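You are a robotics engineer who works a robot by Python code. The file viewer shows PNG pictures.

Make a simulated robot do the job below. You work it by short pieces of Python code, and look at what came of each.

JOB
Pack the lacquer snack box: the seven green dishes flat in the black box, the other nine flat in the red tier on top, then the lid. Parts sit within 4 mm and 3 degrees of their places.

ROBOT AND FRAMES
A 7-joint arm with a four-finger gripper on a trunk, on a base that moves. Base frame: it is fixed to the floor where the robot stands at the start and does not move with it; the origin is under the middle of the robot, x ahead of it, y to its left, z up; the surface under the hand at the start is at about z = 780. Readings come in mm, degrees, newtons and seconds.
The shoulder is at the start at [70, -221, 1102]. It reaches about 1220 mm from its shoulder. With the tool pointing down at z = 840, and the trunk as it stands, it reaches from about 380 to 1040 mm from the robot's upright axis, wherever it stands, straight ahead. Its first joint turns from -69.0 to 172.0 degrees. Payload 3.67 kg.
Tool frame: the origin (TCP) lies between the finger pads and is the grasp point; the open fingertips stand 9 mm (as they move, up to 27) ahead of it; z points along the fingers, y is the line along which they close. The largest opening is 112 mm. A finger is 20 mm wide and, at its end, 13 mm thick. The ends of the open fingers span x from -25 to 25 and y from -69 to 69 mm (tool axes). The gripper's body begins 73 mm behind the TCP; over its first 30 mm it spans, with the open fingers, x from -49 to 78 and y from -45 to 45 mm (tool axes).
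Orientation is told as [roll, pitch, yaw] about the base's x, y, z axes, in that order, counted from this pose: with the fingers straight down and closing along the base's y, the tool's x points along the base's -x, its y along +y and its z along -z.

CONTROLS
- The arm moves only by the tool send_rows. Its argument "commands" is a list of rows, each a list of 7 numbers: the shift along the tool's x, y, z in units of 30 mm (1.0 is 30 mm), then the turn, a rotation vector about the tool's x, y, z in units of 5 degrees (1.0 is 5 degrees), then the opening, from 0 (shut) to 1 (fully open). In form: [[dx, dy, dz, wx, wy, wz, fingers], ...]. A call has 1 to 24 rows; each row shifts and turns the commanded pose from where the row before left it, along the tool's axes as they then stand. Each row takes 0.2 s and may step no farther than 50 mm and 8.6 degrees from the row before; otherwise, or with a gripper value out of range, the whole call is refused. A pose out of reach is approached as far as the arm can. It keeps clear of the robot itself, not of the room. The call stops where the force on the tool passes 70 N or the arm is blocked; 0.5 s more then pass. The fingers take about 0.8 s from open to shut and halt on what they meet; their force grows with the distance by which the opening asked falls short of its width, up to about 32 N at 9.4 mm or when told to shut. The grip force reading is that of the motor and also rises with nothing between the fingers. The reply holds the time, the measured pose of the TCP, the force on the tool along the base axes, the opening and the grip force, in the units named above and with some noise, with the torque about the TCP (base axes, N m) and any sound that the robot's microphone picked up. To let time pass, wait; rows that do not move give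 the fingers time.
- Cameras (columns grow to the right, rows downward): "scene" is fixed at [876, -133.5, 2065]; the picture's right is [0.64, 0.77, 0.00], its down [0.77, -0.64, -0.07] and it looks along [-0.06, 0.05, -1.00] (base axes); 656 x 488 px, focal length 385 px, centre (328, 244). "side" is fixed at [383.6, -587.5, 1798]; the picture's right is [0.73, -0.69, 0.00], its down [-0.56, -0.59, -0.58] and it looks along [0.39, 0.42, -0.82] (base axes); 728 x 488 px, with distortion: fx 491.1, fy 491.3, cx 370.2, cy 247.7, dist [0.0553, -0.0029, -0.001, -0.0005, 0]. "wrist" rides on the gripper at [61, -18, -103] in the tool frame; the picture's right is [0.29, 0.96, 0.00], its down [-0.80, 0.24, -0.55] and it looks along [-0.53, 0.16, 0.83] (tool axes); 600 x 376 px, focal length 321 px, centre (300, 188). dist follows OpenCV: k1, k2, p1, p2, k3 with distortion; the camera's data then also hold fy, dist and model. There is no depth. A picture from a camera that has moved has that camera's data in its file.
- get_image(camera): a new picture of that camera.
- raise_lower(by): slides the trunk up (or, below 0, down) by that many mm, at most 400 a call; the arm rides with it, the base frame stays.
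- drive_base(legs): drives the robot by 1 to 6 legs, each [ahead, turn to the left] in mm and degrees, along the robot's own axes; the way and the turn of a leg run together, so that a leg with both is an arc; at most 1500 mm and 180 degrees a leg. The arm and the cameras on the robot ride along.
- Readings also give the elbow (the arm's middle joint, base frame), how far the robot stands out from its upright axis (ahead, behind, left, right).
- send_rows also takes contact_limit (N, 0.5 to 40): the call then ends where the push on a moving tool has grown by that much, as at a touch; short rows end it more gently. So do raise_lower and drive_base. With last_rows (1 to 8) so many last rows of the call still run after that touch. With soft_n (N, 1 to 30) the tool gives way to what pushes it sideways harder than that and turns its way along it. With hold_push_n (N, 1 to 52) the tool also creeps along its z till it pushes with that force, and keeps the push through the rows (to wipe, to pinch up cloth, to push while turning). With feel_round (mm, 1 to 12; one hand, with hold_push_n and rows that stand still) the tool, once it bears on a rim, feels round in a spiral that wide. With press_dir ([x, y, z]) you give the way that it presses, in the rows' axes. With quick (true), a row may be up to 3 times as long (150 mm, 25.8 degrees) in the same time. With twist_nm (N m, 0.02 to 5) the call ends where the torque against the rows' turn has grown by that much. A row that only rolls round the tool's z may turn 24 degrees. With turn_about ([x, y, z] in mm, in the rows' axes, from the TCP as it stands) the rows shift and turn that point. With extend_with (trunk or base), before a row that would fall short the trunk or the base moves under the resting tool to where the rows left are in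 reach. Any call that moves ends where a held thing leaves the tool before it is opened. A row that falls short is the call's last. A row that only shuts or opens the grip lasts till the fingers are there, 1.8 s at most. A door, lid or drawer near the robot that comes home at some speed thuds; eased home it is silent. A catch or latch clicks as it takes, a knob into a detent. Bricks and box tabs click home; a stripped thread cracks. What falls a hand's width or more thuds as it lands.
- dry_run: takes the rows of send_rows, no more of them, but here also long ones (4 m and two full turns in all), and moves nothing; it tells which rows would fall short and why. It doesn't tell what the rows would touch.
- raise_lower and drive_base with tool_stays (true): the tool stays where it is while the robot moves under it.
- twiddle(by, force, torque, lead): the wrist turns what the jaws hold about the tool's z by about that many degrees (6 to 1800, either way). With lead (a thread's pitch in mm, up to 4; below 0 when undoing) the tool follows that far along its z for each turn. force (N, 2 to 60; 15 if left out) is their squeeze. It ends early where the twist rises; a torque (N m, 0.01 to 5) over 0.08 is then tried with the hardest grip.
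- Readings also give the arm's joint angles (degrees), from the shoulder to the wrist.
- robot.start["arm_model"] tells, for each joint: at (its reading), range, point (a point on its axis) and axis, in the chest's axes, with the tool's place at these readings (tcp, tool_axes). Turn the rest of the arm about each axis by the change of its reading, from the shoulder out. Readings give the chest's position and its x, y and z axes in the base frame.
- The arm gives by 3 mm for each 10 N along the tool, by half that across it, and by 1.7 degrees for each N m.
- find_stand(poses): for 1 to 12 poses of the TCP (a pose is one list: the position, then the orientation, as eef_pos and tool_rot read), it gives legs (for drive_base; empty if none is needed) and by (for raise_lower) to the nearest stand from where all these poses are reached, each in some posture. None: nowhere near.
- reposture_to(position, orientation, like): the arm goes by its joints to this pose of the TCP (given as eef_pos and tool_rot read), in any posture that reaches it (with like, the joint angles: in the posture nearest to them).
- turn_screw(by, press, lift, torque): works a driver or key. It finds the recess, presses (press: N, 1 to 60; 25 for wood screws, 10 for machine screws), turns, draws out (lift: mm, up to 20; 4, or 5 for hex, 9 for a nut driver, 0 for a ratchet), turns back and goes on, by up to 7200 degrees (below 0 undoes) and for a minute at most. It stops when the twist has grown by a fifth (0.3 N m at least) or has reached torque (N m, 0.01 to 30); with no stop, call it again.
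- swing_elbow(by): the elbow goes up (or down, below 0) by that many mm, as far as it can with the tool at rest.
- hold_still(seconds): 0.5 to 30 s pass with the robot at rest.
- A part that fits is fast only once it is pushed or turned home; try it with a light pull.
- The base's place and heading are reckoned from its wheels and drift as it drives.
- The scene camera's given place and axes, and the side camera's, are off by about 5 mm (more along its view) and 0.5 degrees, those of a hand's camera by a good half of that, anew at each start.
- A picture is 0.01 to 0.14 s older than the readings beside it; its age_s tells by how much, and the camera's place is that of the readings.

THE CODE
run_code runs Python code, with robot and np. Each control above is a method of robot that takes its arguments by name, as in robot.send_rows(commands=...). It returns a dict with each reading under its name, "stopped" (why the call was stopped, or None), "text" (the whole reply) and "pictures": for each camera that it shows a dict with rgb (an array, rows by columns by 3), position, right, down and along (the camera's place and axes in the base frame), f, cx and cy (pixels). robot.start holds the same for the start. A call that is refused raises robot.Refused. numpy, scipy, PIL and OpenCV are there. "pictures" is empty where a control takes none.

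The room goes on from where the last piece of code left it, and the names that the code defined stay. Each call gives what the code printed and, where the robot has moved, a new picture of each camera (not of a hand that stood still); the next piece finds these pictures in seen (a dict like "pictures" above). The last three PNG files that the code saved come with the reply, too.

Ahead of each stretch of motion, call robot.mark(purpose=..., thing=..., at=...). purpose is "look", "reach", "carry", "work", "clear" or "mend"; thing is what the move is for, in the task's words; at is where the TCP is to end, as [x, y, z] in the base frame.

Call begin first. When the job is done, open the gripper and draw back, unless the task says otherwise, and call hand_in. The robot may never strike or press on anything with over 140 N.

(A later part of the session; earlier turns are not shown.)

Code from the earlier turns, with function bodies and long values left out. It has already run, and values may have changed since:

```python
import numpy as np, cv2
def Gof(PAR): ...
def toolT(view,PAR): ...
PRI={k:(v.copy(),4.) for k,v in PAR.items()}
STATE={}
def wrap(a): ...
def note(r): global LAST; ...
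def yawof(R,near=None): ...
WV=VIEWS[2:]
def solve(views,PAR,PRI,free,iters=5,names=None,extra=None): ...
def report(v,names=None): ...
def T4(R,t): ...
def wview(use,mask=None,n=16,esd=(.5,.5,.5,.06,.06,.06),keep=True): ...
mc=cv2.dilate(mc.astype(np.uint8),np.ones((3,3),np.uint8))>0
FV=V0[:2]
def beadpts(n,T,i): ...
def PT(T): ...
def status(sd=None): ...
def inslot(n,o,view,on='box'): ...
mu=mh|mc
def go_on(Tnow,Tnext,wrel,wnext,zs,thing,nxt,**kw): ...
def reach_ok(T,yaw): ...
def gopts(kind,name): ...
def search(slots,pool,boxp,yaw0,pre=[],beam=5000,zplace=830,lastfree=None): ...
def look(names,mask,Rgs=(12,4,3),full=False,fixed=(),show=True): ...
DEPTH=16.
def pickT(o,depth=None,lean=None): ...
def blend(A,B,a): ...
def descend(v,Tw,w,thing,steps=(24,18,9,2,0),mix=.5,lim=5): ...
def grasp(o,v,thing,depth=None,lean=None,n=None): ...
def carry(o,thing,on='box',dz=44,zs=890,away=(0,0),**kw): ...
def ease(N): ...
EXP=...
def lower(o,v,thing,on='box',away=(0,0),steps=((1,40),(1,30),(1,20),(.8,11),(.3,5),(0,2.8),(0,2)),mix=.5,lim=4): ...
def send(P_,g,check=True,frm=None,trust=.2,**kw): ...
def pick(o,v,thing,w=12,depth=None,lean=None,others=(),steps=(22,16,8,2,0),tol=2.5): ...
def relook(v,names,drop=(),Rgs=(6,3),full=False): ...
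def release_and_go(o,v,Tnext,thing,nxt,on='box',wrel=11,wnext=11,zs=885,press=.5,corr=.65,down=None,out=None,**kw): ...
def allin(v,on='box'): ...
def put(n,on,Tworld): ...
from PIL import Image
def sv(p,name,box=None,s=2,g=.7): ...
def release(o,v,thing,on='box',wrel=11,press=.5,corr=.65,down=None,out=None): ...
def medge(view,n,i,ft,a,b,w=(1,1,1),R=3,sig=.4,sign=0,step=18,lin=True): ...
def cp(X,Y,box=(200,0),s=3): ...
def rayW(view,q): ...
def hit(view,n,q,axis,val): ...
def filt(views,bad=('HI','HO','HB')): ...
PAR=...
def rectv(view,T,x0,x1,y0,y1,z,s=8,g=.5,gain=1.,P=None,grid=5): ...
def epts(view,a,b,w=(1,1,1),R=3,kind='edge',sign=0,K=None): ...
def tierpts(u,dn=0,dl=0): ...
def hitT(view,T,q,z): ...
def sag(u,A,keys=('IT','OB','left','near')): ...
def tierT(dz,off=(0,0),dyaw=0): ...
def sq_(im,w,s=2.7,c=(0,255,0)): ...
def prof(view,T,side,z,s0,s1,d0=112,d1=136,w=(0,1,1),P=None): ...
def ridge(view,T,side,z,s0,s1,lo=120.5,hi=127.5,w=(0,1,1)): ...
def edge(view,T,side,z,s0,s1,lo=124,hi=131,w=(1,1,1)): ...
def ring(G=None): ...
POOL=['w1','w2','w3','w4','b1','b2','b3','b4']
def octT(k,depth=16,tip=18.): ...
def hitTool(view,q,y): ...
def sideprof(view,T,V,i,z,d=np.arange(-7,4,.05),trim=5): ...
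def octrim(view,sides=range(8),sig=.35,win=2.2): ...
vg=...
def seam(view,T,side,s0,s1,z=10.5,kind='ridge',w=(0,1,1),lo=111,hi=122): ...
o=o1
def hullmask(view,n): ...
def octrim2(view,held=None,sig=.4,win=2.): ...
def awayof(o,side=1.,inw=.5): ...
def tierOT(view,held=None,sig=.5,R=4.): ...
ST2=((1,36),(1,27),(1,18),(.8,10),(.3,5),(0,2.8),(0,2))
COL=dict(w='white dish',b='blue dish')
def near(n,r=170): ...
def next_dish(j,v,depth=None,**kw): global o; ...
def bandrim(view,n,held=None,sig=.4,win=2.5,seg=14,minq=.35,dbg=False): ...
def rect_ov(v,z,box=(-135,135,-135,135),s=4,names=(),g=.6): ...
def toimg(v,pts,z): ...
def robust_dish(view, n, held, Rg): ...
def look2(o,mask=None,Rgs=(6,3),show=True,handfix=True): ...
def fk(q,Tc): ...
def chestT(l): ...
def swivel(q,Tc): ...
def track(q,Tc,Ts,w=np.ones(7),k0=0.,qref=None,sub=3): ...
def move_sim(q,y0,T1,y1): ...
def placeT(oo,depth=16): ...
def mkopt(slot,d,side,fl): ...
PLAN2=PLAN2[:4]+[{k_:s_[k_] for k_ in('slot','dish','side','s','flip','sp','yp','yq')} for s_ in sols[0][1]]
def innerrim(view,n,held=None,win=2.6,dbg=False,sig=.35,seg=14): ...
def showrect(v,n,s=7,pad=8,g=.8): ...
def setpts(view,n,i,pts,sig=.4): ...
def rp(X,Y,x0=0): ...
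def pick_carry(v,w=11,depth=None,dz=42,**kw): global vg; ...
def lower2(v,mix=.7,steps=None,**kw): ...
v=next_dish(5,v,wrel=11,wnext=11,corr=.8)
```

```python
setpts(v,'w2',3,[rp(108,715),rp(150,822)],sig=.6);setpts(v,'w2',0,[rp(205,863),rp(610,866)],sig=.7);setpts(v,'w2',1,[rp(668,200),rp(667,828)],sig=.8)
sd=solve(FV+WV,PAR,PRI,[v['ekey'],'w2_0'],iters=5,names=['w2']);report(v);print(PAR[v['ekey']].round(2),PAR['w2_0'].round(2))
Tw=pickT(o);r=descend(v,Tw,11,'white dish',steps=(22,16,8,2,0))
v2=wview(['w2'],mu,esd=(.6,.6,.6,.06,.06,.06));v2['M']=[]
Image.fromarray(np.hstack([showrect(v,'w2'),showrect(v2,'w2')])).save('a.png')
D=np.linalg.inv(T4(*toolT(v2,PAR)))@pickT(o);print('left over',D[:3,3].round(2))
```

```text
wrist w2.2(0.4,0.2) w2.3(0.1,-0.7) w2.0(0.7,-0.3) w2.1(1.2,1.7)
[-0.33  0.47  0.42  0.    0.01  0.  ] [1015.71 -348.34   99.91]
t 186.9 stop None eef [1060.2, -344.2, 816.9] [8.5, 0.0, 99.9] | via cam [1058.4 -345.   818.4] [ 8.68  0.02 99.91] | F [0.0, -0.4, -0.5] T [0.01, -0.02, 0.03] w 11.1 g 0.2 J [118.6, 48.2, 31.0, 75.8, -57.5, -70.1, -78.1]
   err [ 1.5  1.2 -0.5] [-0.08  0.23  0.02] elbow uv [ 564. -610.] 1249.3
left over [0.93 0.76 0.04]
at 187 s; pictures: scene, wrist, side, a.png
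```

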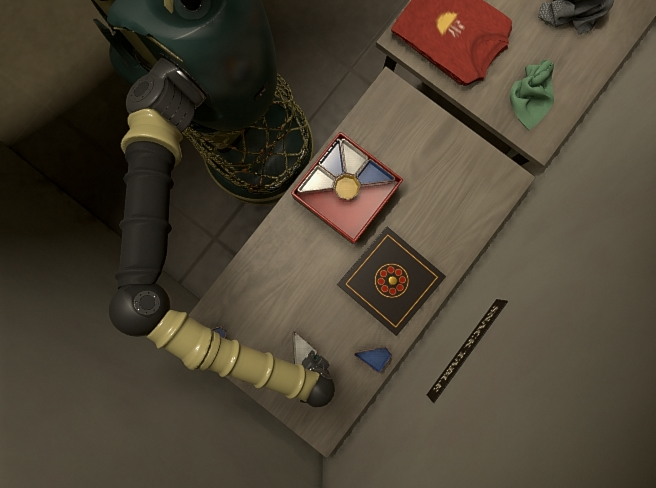

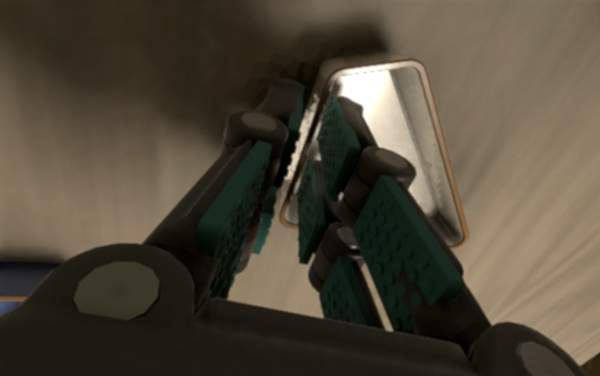

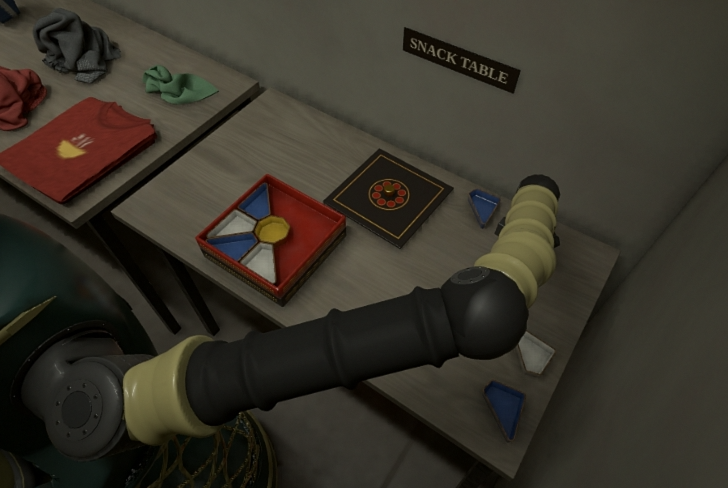

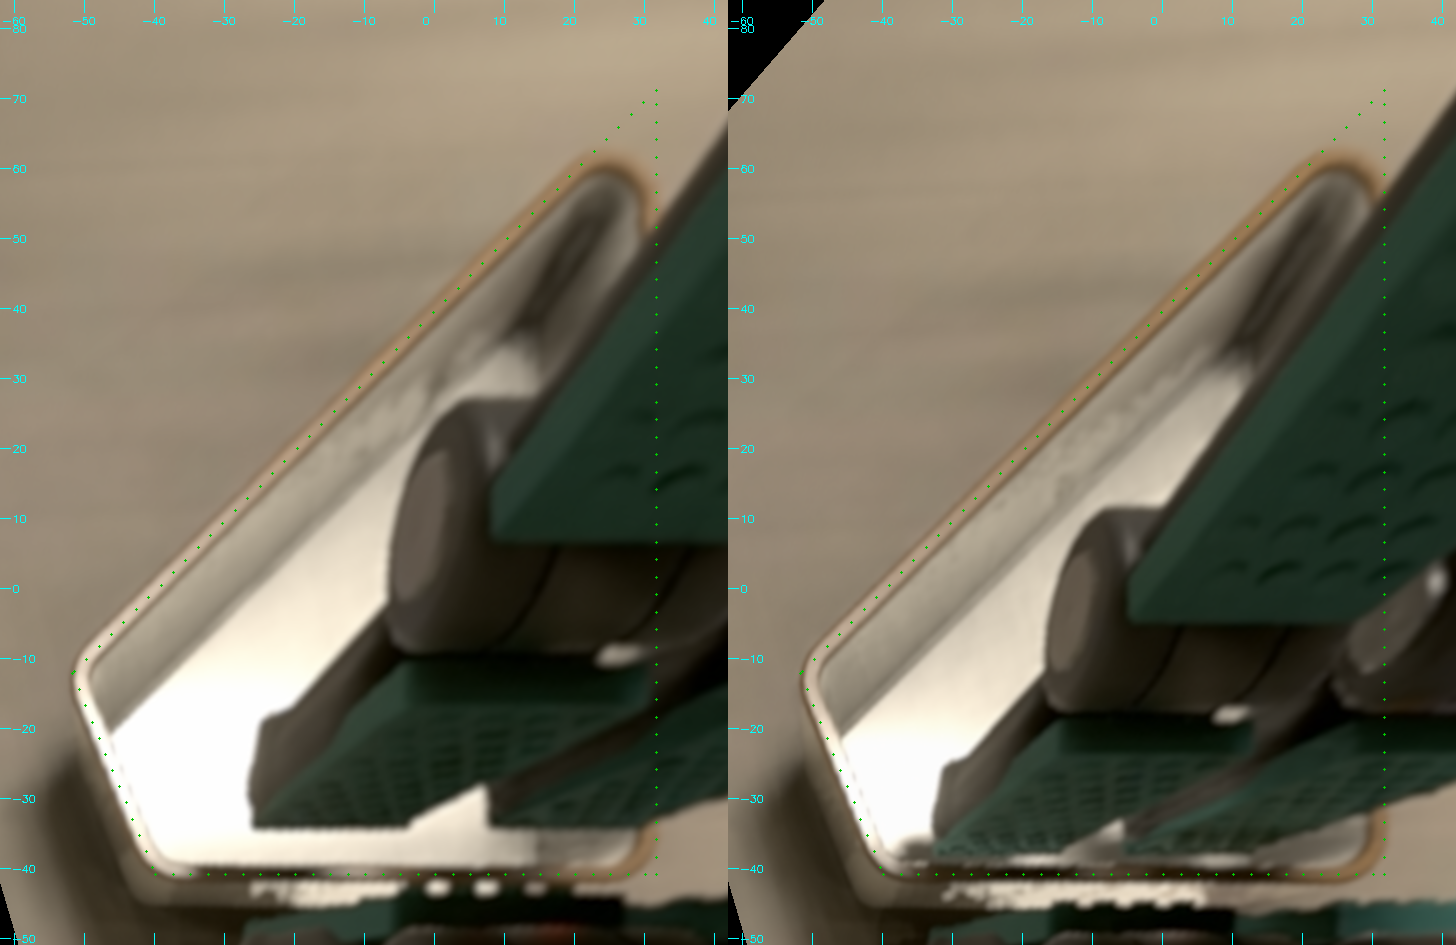

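```python
k=grasp(o,v2,'white dish')
if k:
    vg=wview(['w2'],mc);vg['M']=[]
    r=carry(o,'white dish',on='tier',dz=42,zs=922,away=awayof(o),nup=5);print('away',awayof(o).round(2))
    v=look2(o);Image.fromarray(np.hstack([showrect(vg,o['dish']),showrect(v,o['dish'])])).save('b.png')
```

```text
t 187.4 stop None eef [1059.8, -344.2, 816.9] [8.5, 0.0, 99.9] | via cam [1058.1 -344.9  818.4] [ 8.67 -0.   99.91] | F [-0.2, 0.8, -1.1] T [-0.02, -0.03, -0.02] w 3.3 g 28.5 J [118.7, 48.3, 31.0, 75.9, -57.5, -70.1, -78.0]
   > mean force: [-0.36, 0.26, -0.02]
rows 17
t 191.3 stop None eef [786.9, 112.0, 909.6] [8.3, 0.2, 12.4] | via cam [785.3 111.1 908.5] [ 8.4   0.18 12.27] | F [0.3, 0.9, -2.0] T [-0.02, -0.02, 0.0] w 3.3 g 28.8 J [140.6, 14.0, 28.8, 117.4, -37.3, -34.3, 47.3]
   err [ 0.9 -1.1  0.6] [-0.13  0.16 -0.02] elbow uv [ 576. -348.] 1478.3
away [-0.5 -1. ]
wrist b2.1(0.4,0.2) b2.2(-0.2,0.0) b2.3(0.3,0.6) oct.1(0.3,0.4) tier.1OT(-0.8,-0.5) tier.2OT(0.0,-0.4)
held: wrist w2.0(-0.3) w2.2(-0.6,0.8) w2.3(0.1,-2.3)
e [ 0.43  0.66  0.02  0.05  0.02 -0.03] tier [704.82  95.48  12.32]
oct off [-0.32 -0.24] yaw 0.17 z 10.9 tilt [-0.  0.] want [0. 0.]
b3 off [-0.68  1.25] yaw -0.24 z 10.9 tilt [-0.  0.] want [0. 0.]
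w1 off [-0.45  0.04] yaw -0.07 z 10.9 tilt [-0.  0.] want [0. 0.]
w4 off [-0.76 -0.89] yaw 0.21 z 10.9 tilt [-0.  0.] want [0.2 0. ]
b2 off [-0.3  -0.05] yaw 0.1 z 10.9 tilt [-0.  0.] want [-0.4 -0.2]
w2 off [ 0.62 -1.82] yaw -0.08 z 53.49 tilt [-0.04  0.18] want [0. 0.]
at 191 s; pictures: scene, wrist, side, a.png, b.png
```

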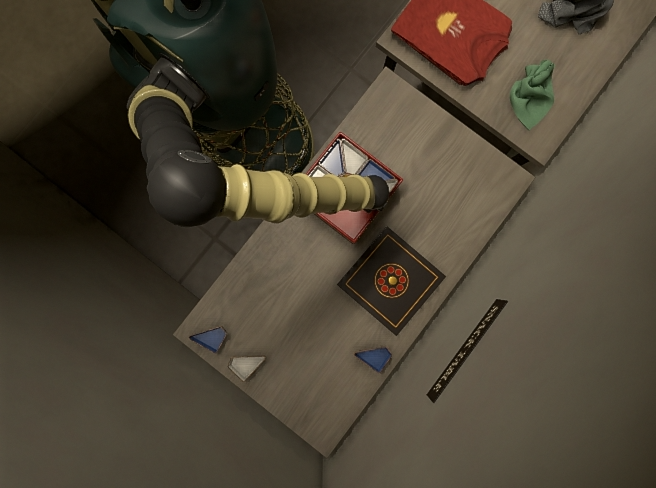

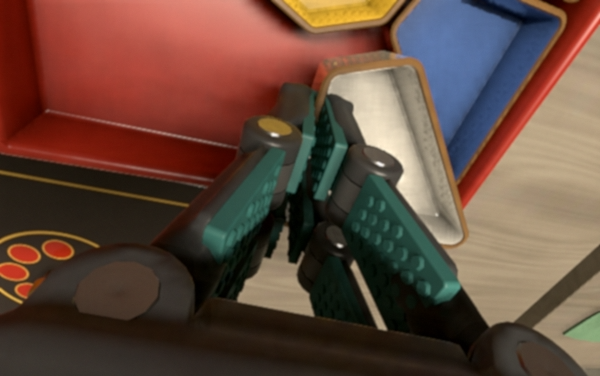

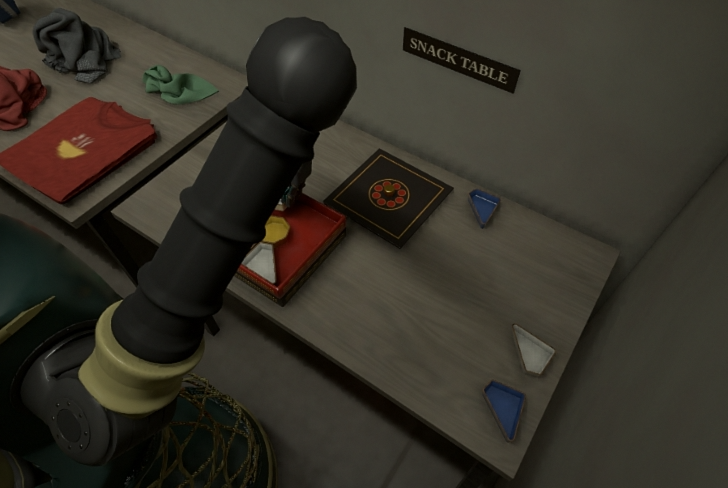

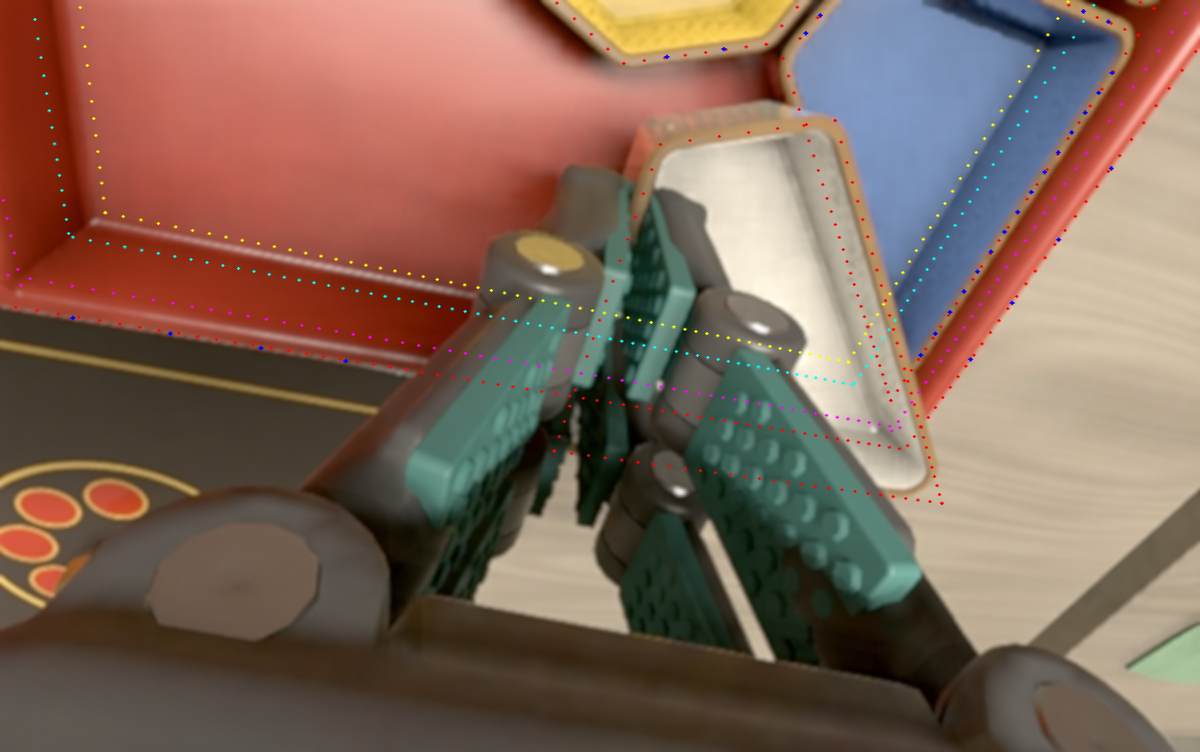

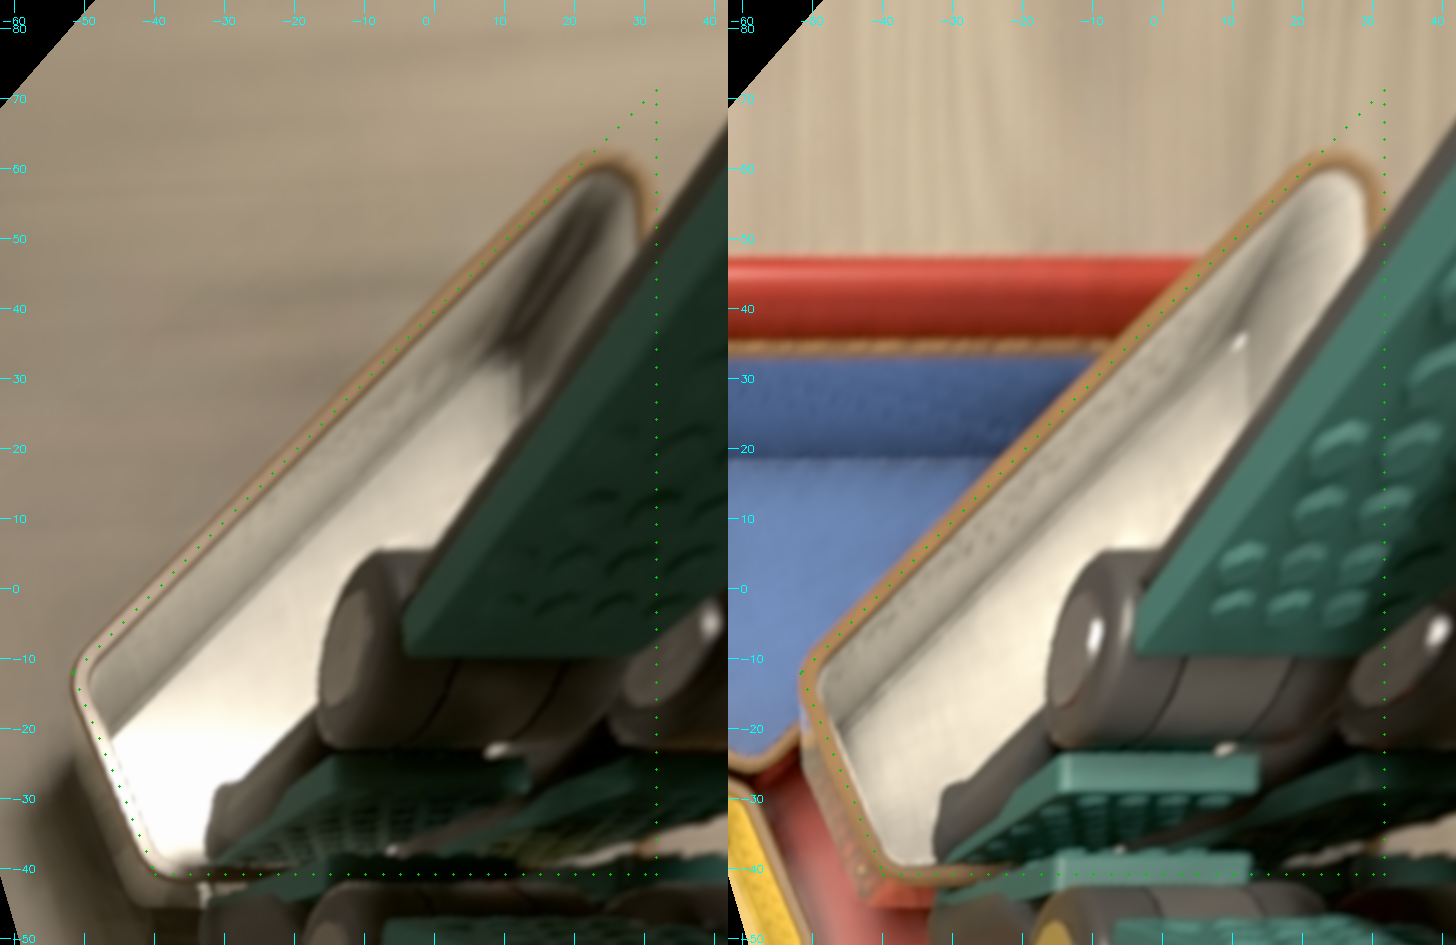

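```python
EXP['A0']=np.array([.1,.3])
v=lower2(v)
```

```text
t 193.5 stop None eef [785.2, 113.6, 868.2] [8.5, -0.2, 12.3] | via cam [784.4 113.5 868.4] [ 8.61 -0.1  12.29] | F [0.2, -0.3, -1.2] T [-0.08, 0.0, 0.01] w 3.3 g 29.1 J [137.9, 11.8, 26.8, 117.8, -38.5, -29.3, 47.9]
   err [ 0.  -0.8  0.2] [ 0.09  0.02 -0.07] elbow uv [ 596. -327.] 1458.8
wrist b2.0(-2.0,0.0) b2.1(0.7,0.2) b2.2(-0.2,-0.6) b2.3(0.6,0.7) oct.0(0.3) tier.1OT(-0.1) tier.2OT(0.2,-0.2)
held: wrist w2.2(0.3,-0.1) w2.3(-0.6,-1.7)
e [-0.43 -0.07  0.62  0.06 -0.03  0.02] tier [704.82  95.48  12.32]
oct off [-0.41 -0.2 ] yaw 0.19 z 10.9 tilt [-0.  0.] want [0. 0.]
b3 off [-0.68  1.25] yaw -0.24 z 10.9 tilt [-0.  0.] want [0. 0.]
w1 off [-0.45  0.04] yaw -0.07 z 10.9 tilt [-0.  0.] want [0. 0.]
w4 off [-0.76 -0.89] yaw 0.21 z 10.9 tilt [-0.  0.] want [0.2 0. ]
b2 off [-0.27 -0.07] yaw 0.07 z 10.9 tilt [-0.  0.] want [-0.4 -0.2]
w2 off [-1.08 -0.  ] yaw -0.01 z 13.47 tilt [ 0.16 -0.14] want [0.1 0.3]
at 194 s; pictures: scene, wrist, side, a.png, b.png
```

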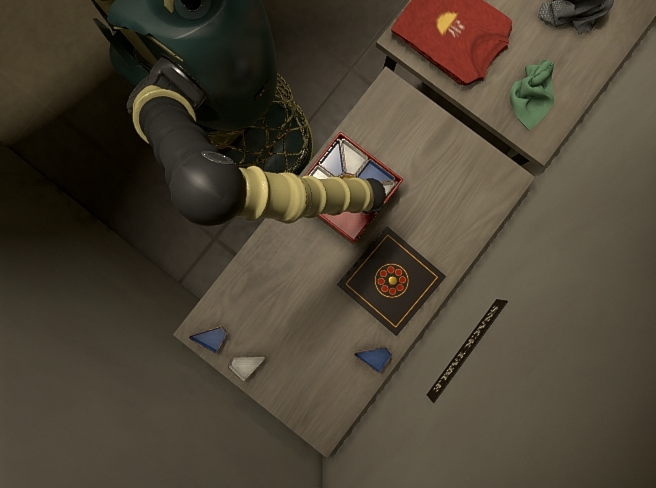

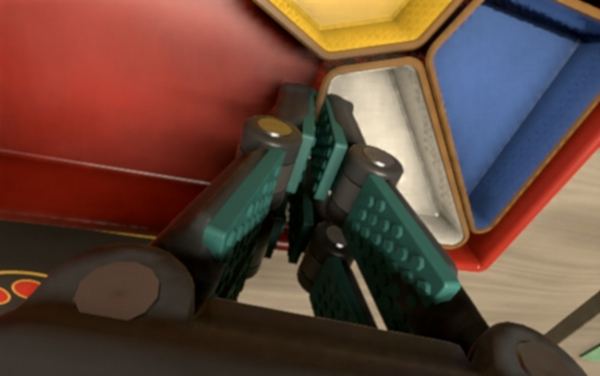

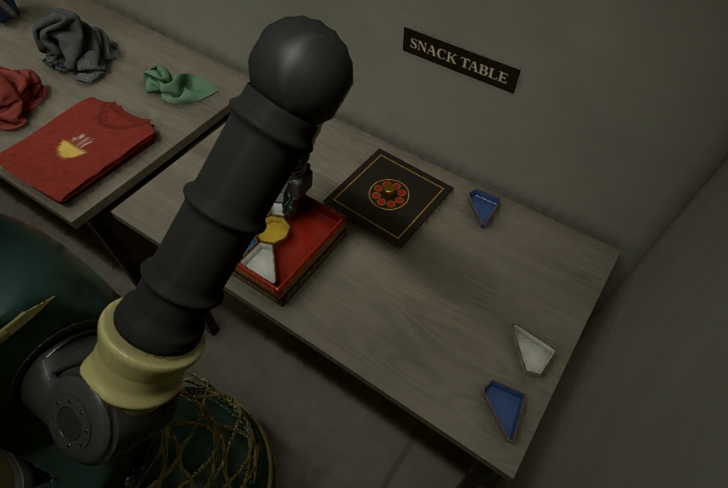

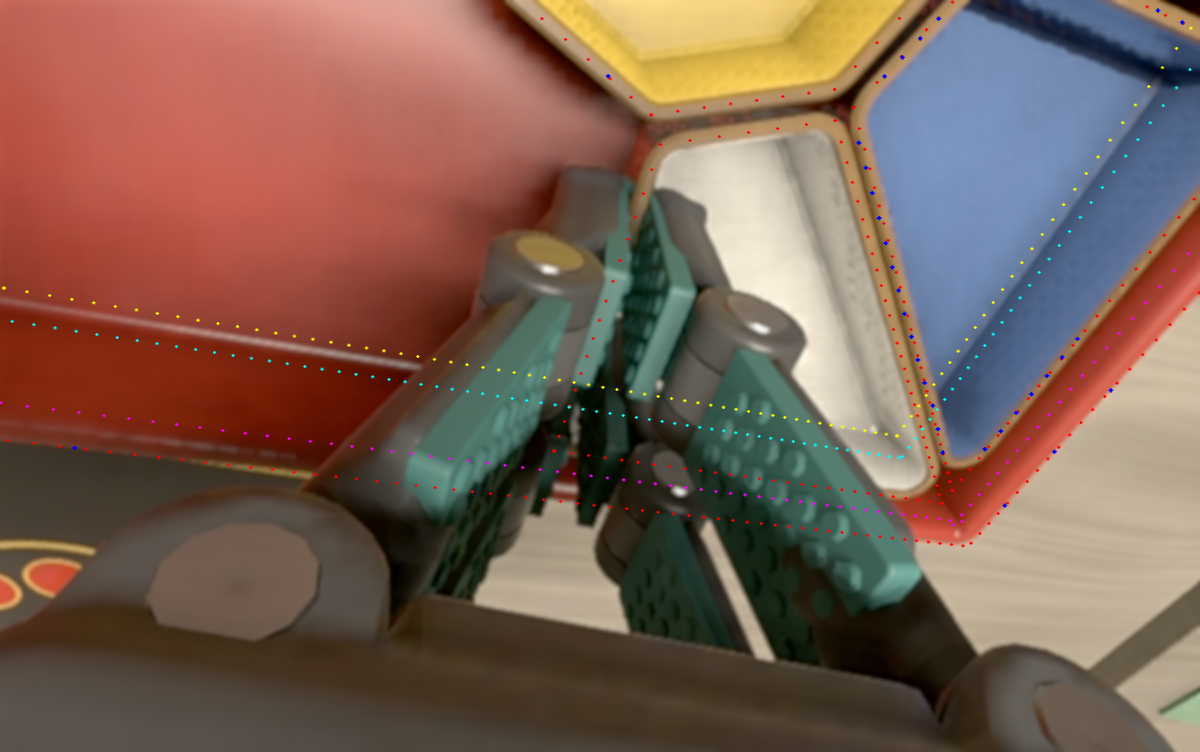

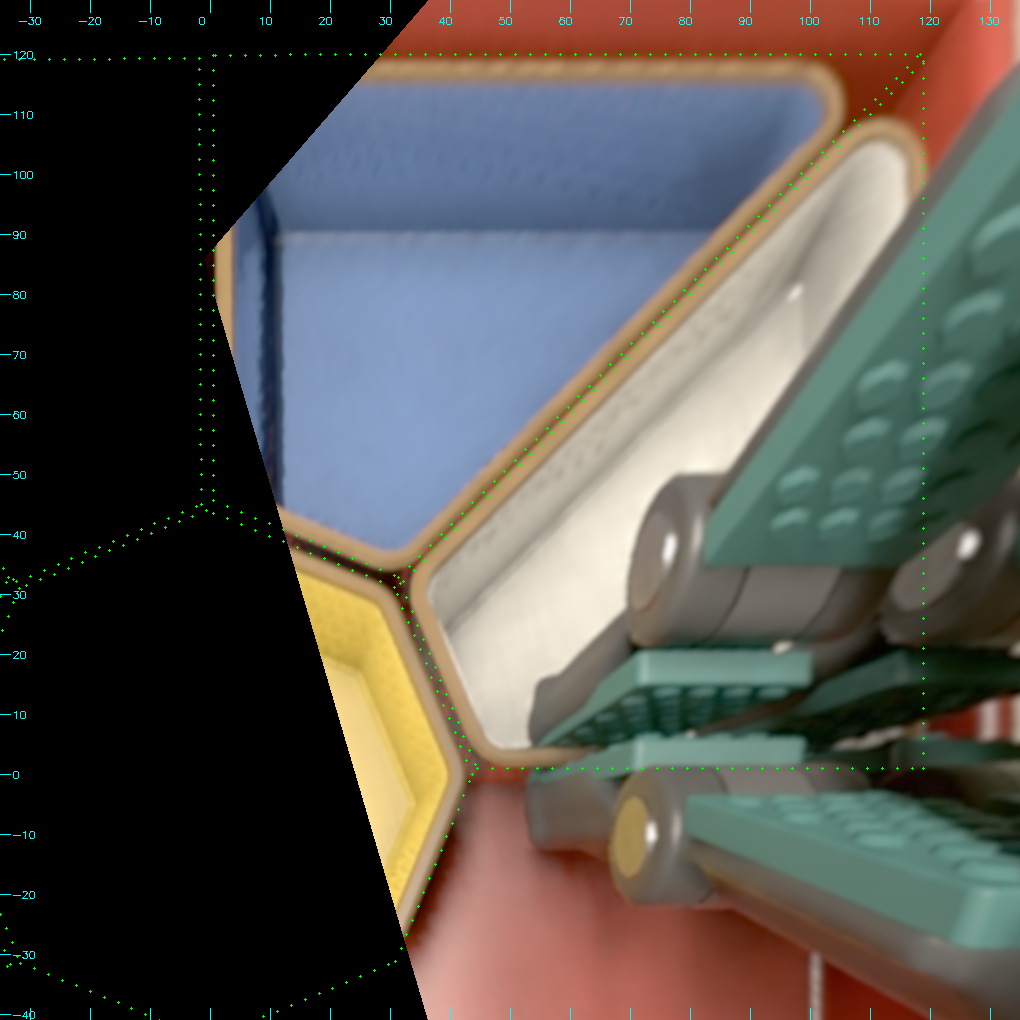

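```python
def elbow_check(T1):
    q=np.array(LAST['joint angles']);y=LAST['tool_rot'][2];q1,ev,mg=move_sim(q,y,T1,y+wrap(yawof(T1[:3,:3])-y));print('predicted elbow v',round(ev),'joint margin',round(mg),q1.round());return ev>-705
if elbow_check(pickT(PLAN2[6])):
    v=next_dish(6,v,wrel=11,wnext=11,corr=.8)
    Image.fromarray(showrect(v,o['dish'])).save('b.png')
```

```text
predicted elbow v -573 joint margin 12 [148.  38. -27. 103. -32. -40.  64.]
shift [0.87 0.44] turn 0 down 3.07
t 194.8 stop None eef [786.0, 112.5, 885.0] [8.6, -0.2, 12.3] | via cam [785.8 111.3 884.7] [ 8.56 -0.16 12.34] | F [-0.2, -0.3, -0.6] T [-0.03, 0.0, 0.0] w 11.1 g 0.1 J [139.0, 13.1, 27.6, 117.7, -38.4, -31.3, 47.8]
   err [-0.4  0.2  0. ] [ 0.04 -0.05 -0.  ] elbow uv [ 587. -339.] 1465.7
rows 19
t 199.0 stop None eef [840.5, -531.6, 844.8] [-8.5, -0.1, -68.1] | via cam [ 837.8 -530.6  845.2] [ -8.35  -0.21 -68.28] | F [-0.3, 0.9, 0.3] T [0.0, -0.06, 0.01] w 11.1 g 0.1 J [150.0, 37.1, -27.0, 102.5, -31.1, -42.7, 63.6]
   err [ 1.3 -1.  -0.4] [-0.14 -0.22 -0.12] elbow uv [ 460. -564.] 1439.5
wrist b4.0(0.1,1.3) b4.1(0.7,0.5) b4.2(-0.2,0.0) b4.3(0.1,1.2) w3.1(-0.4,-0.0) w3.2(-0.0,0.2)
e [ 0.07 -0.2   1.08 -0.03  0.04 -0.01] {'b4': ([795.48, -552.25, -68.23], [0.27, 0.26, 0.14]), 'w3': ([935.01, -517.29, 6.79], [0.11, 0.17, 0.21])}
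at 199 s; pictures: scene, wrist, side, a.png, b.png
```

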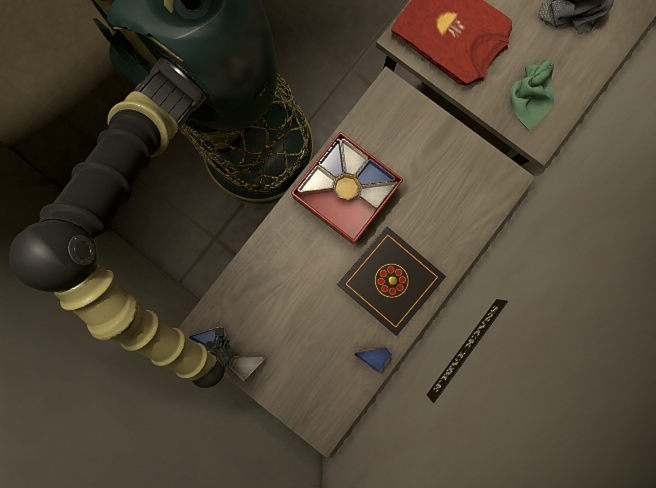

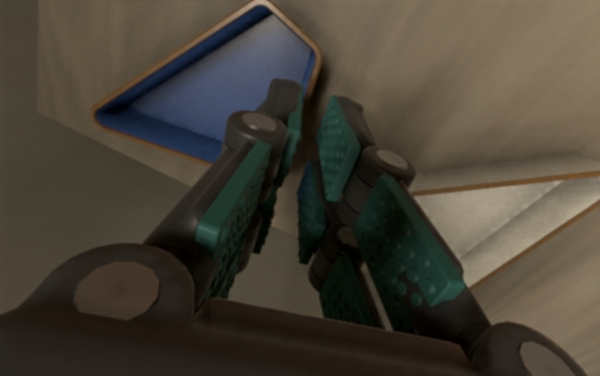

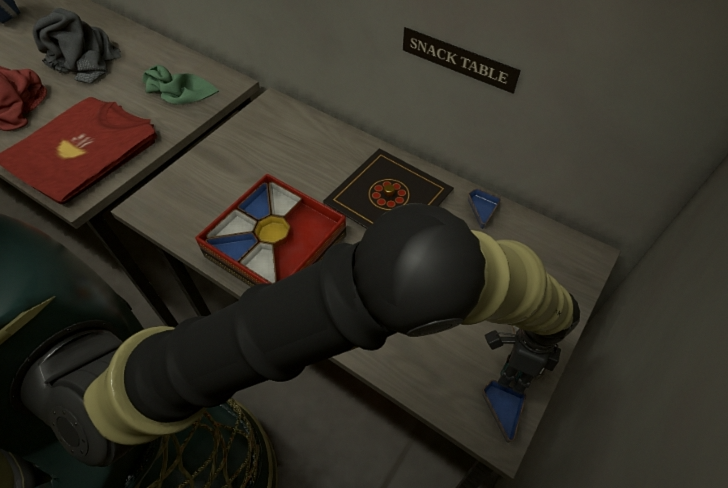

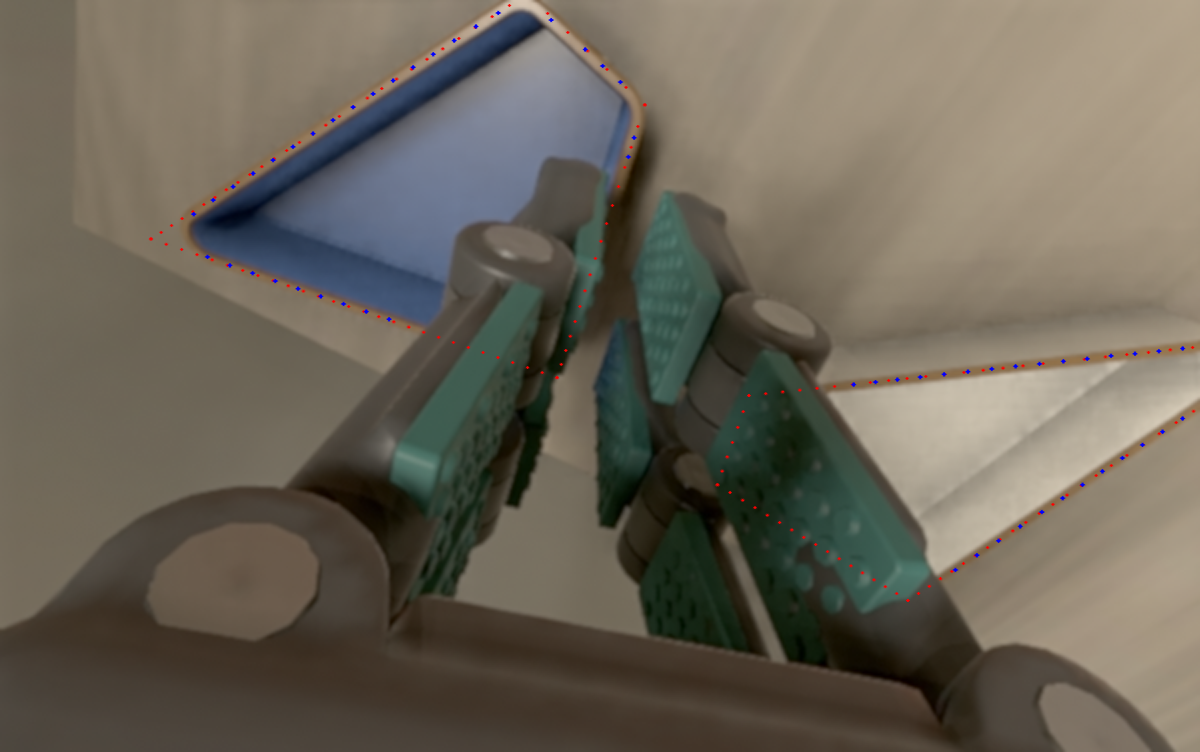

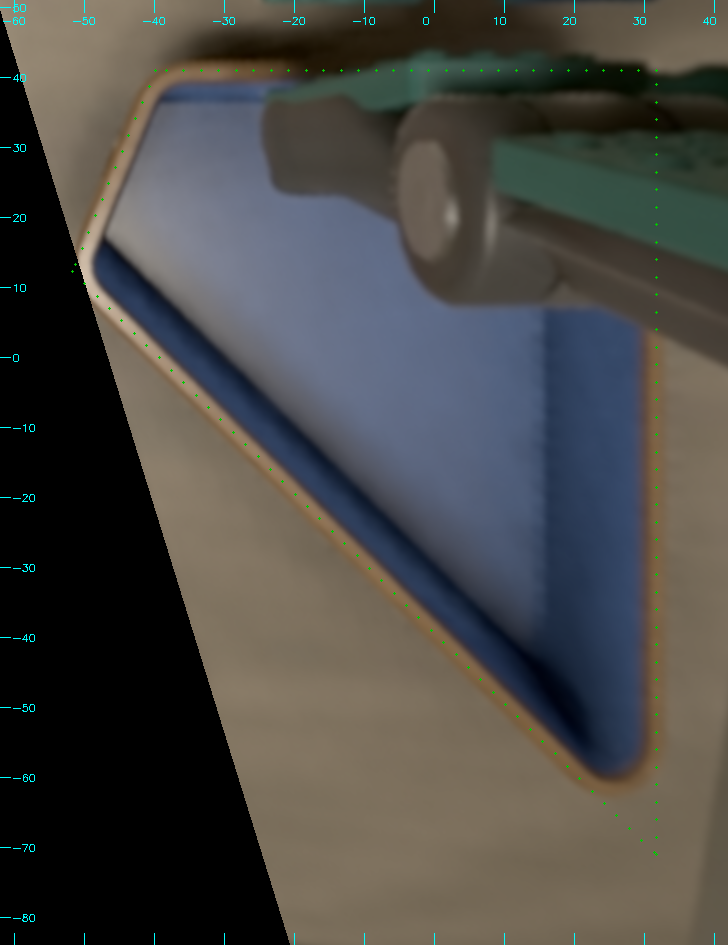

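```python
v=pick_carry(v)
```

```text
t 200.7 stop None eef [832.9, -532.7, 817.6] [-8.5, 0.0, -68.1] | via cam [ 831.1 -532.5  817.6] [ -8.36   0.03 -68.26] | F [0.2, 0.1, -0.4] T [0.01, 0.0, -0.01] w 11.1 g 0.1 J [148.0, 38.4, -26.6, 102.9, -32.3, -40.3, 64.4]
   err [-0.8 -1.2  0.3] [ 0.   -0.19 -0.09] elbow uv [ 469. -575.] 1422.0
wrist b4.0(-0.5,1.8) b4.1(0.6,0.3) b4.2(-0.2,0.2) b4.3(0.1,0.5) w3.2(0.1,0.3)
e [ 1.09  0.33  0.43 -0.04  0.04  0.01] {'b4': ([795.47, -552.23, -68.11], [0.07, 0.08, 0.09]), 'w3': ([935.02, -517.34, 6.83], [0.07, 0.14, 0.15])}
left over [0.22 0.49 0.26]
t 201.3 stop None eef [833.3, -532.5, 817.6] [-8.5, 0.1, -68.1] | via cam [ 831.4 -532.2  817.8] [ -8.32   0.1  -68.25] | F [-0.6, 1.4, 2.1] T [0.04, -0.04, -0.02] w 3.1 g 28.9 J [147.9, 38.4, -26.5, 102.8, -32.2, -40.4, 64.3]
   > mean force: [-0.13, 0.63, 0.75]
wrist b4.0(-0.0,0.8) b4.1(0.2,0.1) b4.2(-0.4,0.1) b4.3(0.3,0.6)
e [0. 0. 0. 0. 0. 0.] {'b4': ([-0.25, 0.12, -0.35, -0.06, 0.38, -0.21], [0.14, 0.07, 0.46, 0.41, 0.41, 0.13])}
rows 18
t 205.3 stop None eef [722.2, 16.7, 908.2] [-8.5, -0.3, -77.9] | via cam [722.   16.1 908.9] [ -8.39  -0.39 -77.76] | F [0.4, 0.0, -1.1] T [0.04, -0.04, -0.01] w 3.1 g 28.4 J [151.5, -2.2, 11.1, 125.6, -3.6, -34.4, 104.8]
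   err [-0.2  0.1  0.2] [ 0.06 -0.17  0.07] elbow uv [ 508. -211.] 1542.0
away [1.  0.5]
wrist w1.1(0.1,0.2) oct.6(-0.3) oct.7(0.1,0.4) tier.1OT(-0.1,-0.3) tier.3OT(-0.1,0.0)
held: wrist b4.0(0.1,0.8) b4.1(0.4,0.2) b4.2(0.5,0.2) b4.3(1.0,1.6)
e [-0.05 -0.81 -0.45 -0.01  0.02 -0.01] tier [704.83  95.48  12.33]
oct off [-0.45 -0.18] yaw 0.16 z 10.9 tilt [-0.  0.] want [0. 0.]
b3 off [-0.69  1.26] yaw -0.24 z 10.9 tilt [-0.  0.] want [0. 0.]
w1 off [0.34 0.06] yaw 0.19 z 10.9 tilt [-0.  0.] want [0. 0.]
w4 off [-0.76 -0.88] yaw 0.2 z 10.9 tilt [-0.  0.] want [0.2 0. ]
b2 off [-0.28 -0.07] yaw 0.05 z 10.9 tilt [-0.  0.] want [-0.4 -0.2]
w2 off [-0.14  0.23] yaw -0.02 z 10.9 tilt [-0.  0.] want [0.1 0.3]
b4 off [ 0.68 -0.12] yaw 0.05 z 52.53 tilt [ 0.02 -0.16] want [0. 0.]
at 205 s; pictures: scene, wrist, side, a.png, b.png
```

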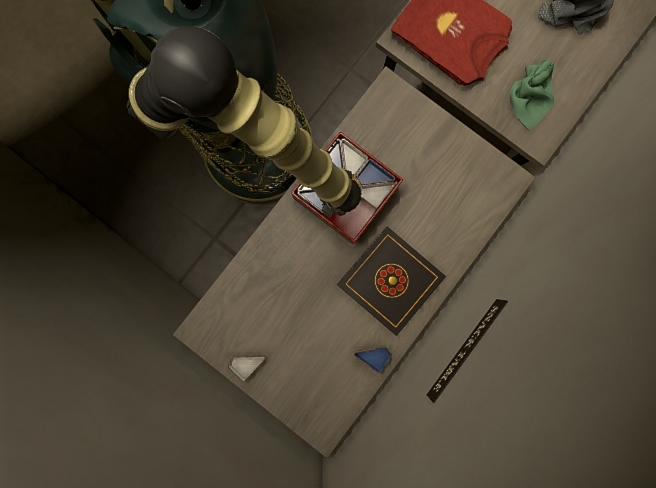

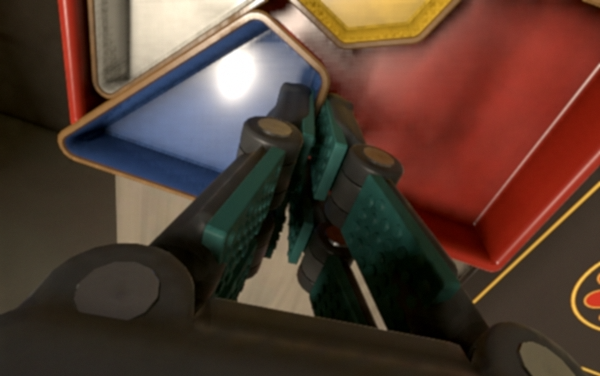

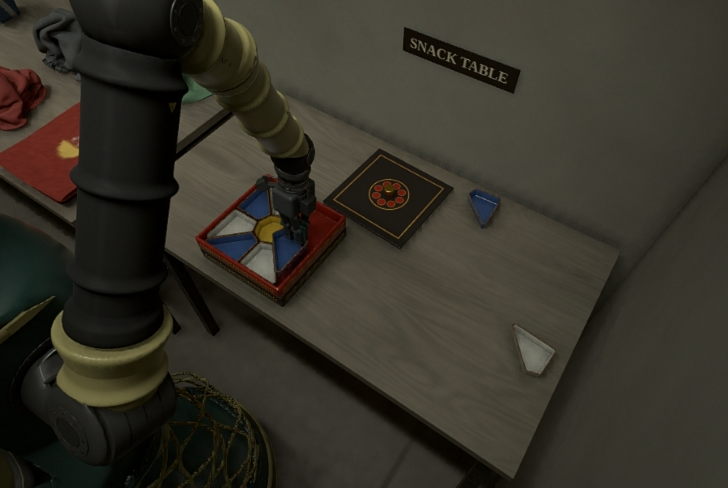

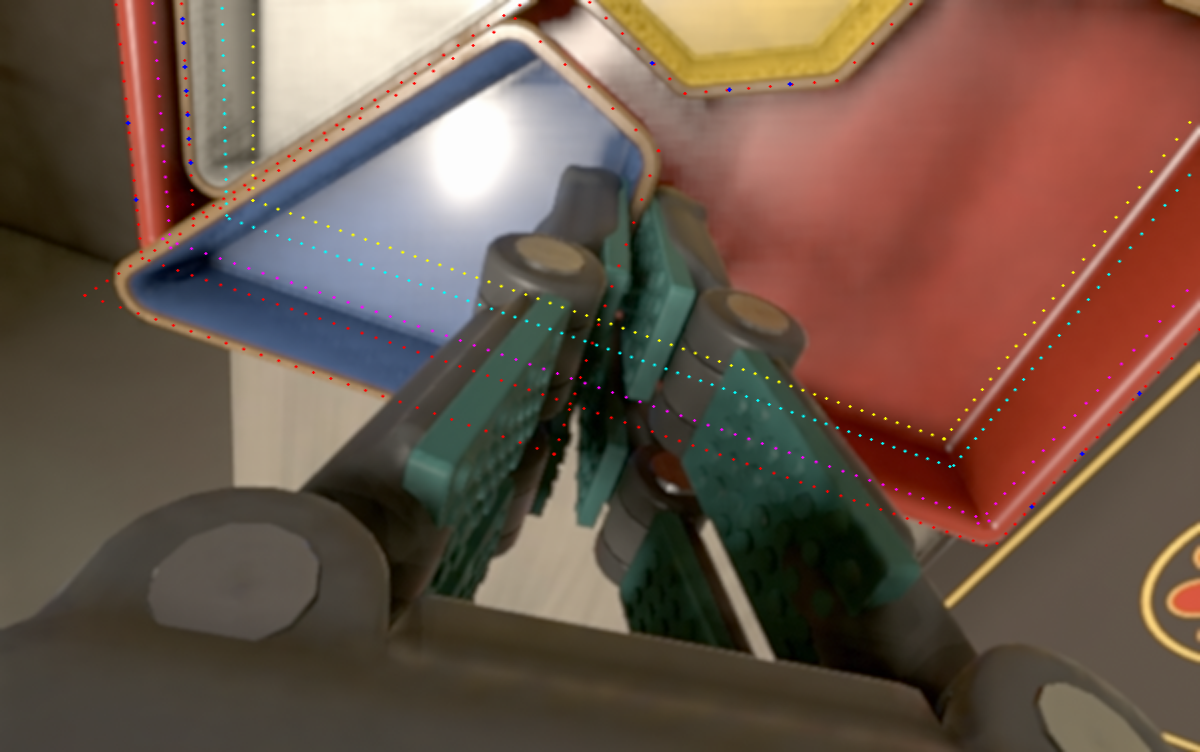

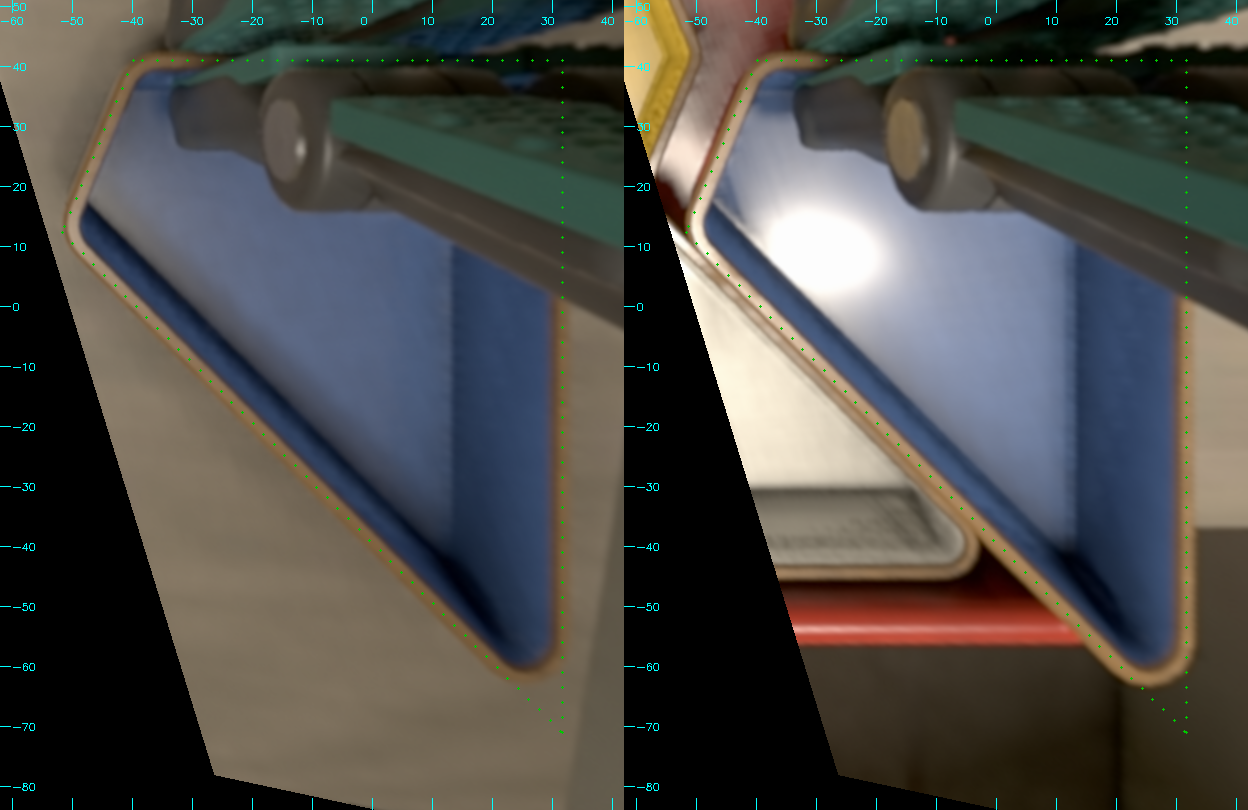

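```python
EXP['B3']=np.array([-.3,0.])
v=lower2(v)
```

```text
t 207.5 stop None eef [720.5, 16.3, 869.2] [-8.5, -0.3, -77.8] | via cam [719.5  17.1 870.4] [ -8.43  -0.37 -77.84] | F [-0.4, 0.2, -1.1] T [-0.01, -0.04, 0.0] w 3.1 g 29.1 J [147.4, -3.3, 10.5, 125.8, -3.2, -29.9, 104.3]
   err [-1.3  0.7  1.2] [ 0.1  -0.2   0.01] elbow uv [ 538. -202.] 1521.0
wrist w1.1(0.2,0.2) w1.2(0.6,2.3) oct.0(0.5) oct.7(-0.2,-0.0)
held: wrist b4.0(1.0,0.5) b4.1(0.6,0.3) b4.2(0.3,0.1) b4.3(0.8,1.9)
e [ 0.13 -1.28  1.88 -0.    0.03  0.  ] tier [704.83  95.48  12.33]
oct off [-0.49 -0.19] yaw 0.13 z 10.9 tilt [-0.  0.] want [0. 0.]
b3 off [-0.69  1.26] yaw -0.24 z 10.9 tilt [-0.  0.] want [0. 0.]
w1 off [0.45 2.26] yaw 0.09 z 10.9 tilt [-0.  0.] want [0. 0.]
w4 off [-0.76 -0.88] yaw 0.2 z 10.9 tilt [-0.  0.] want [0.2 0. ]
b2 off [-0.28 -0.07] yaw 0.05 z 10.9 tilt [-0.  0.] want [-0.4 -0.2]
w2 off [-0.14  0.23] yaw -0.02 z 10.9 tilt [-0.  0.] want [0.1 0.3]
b4 off [-1.25  0.18] yaw -0.01 z 16.13 tilt [ 0.05 -0.1 ] want [-0.3  0. ]
at 207 s; pictures: scene, wrist, side, a.png, b.png
```

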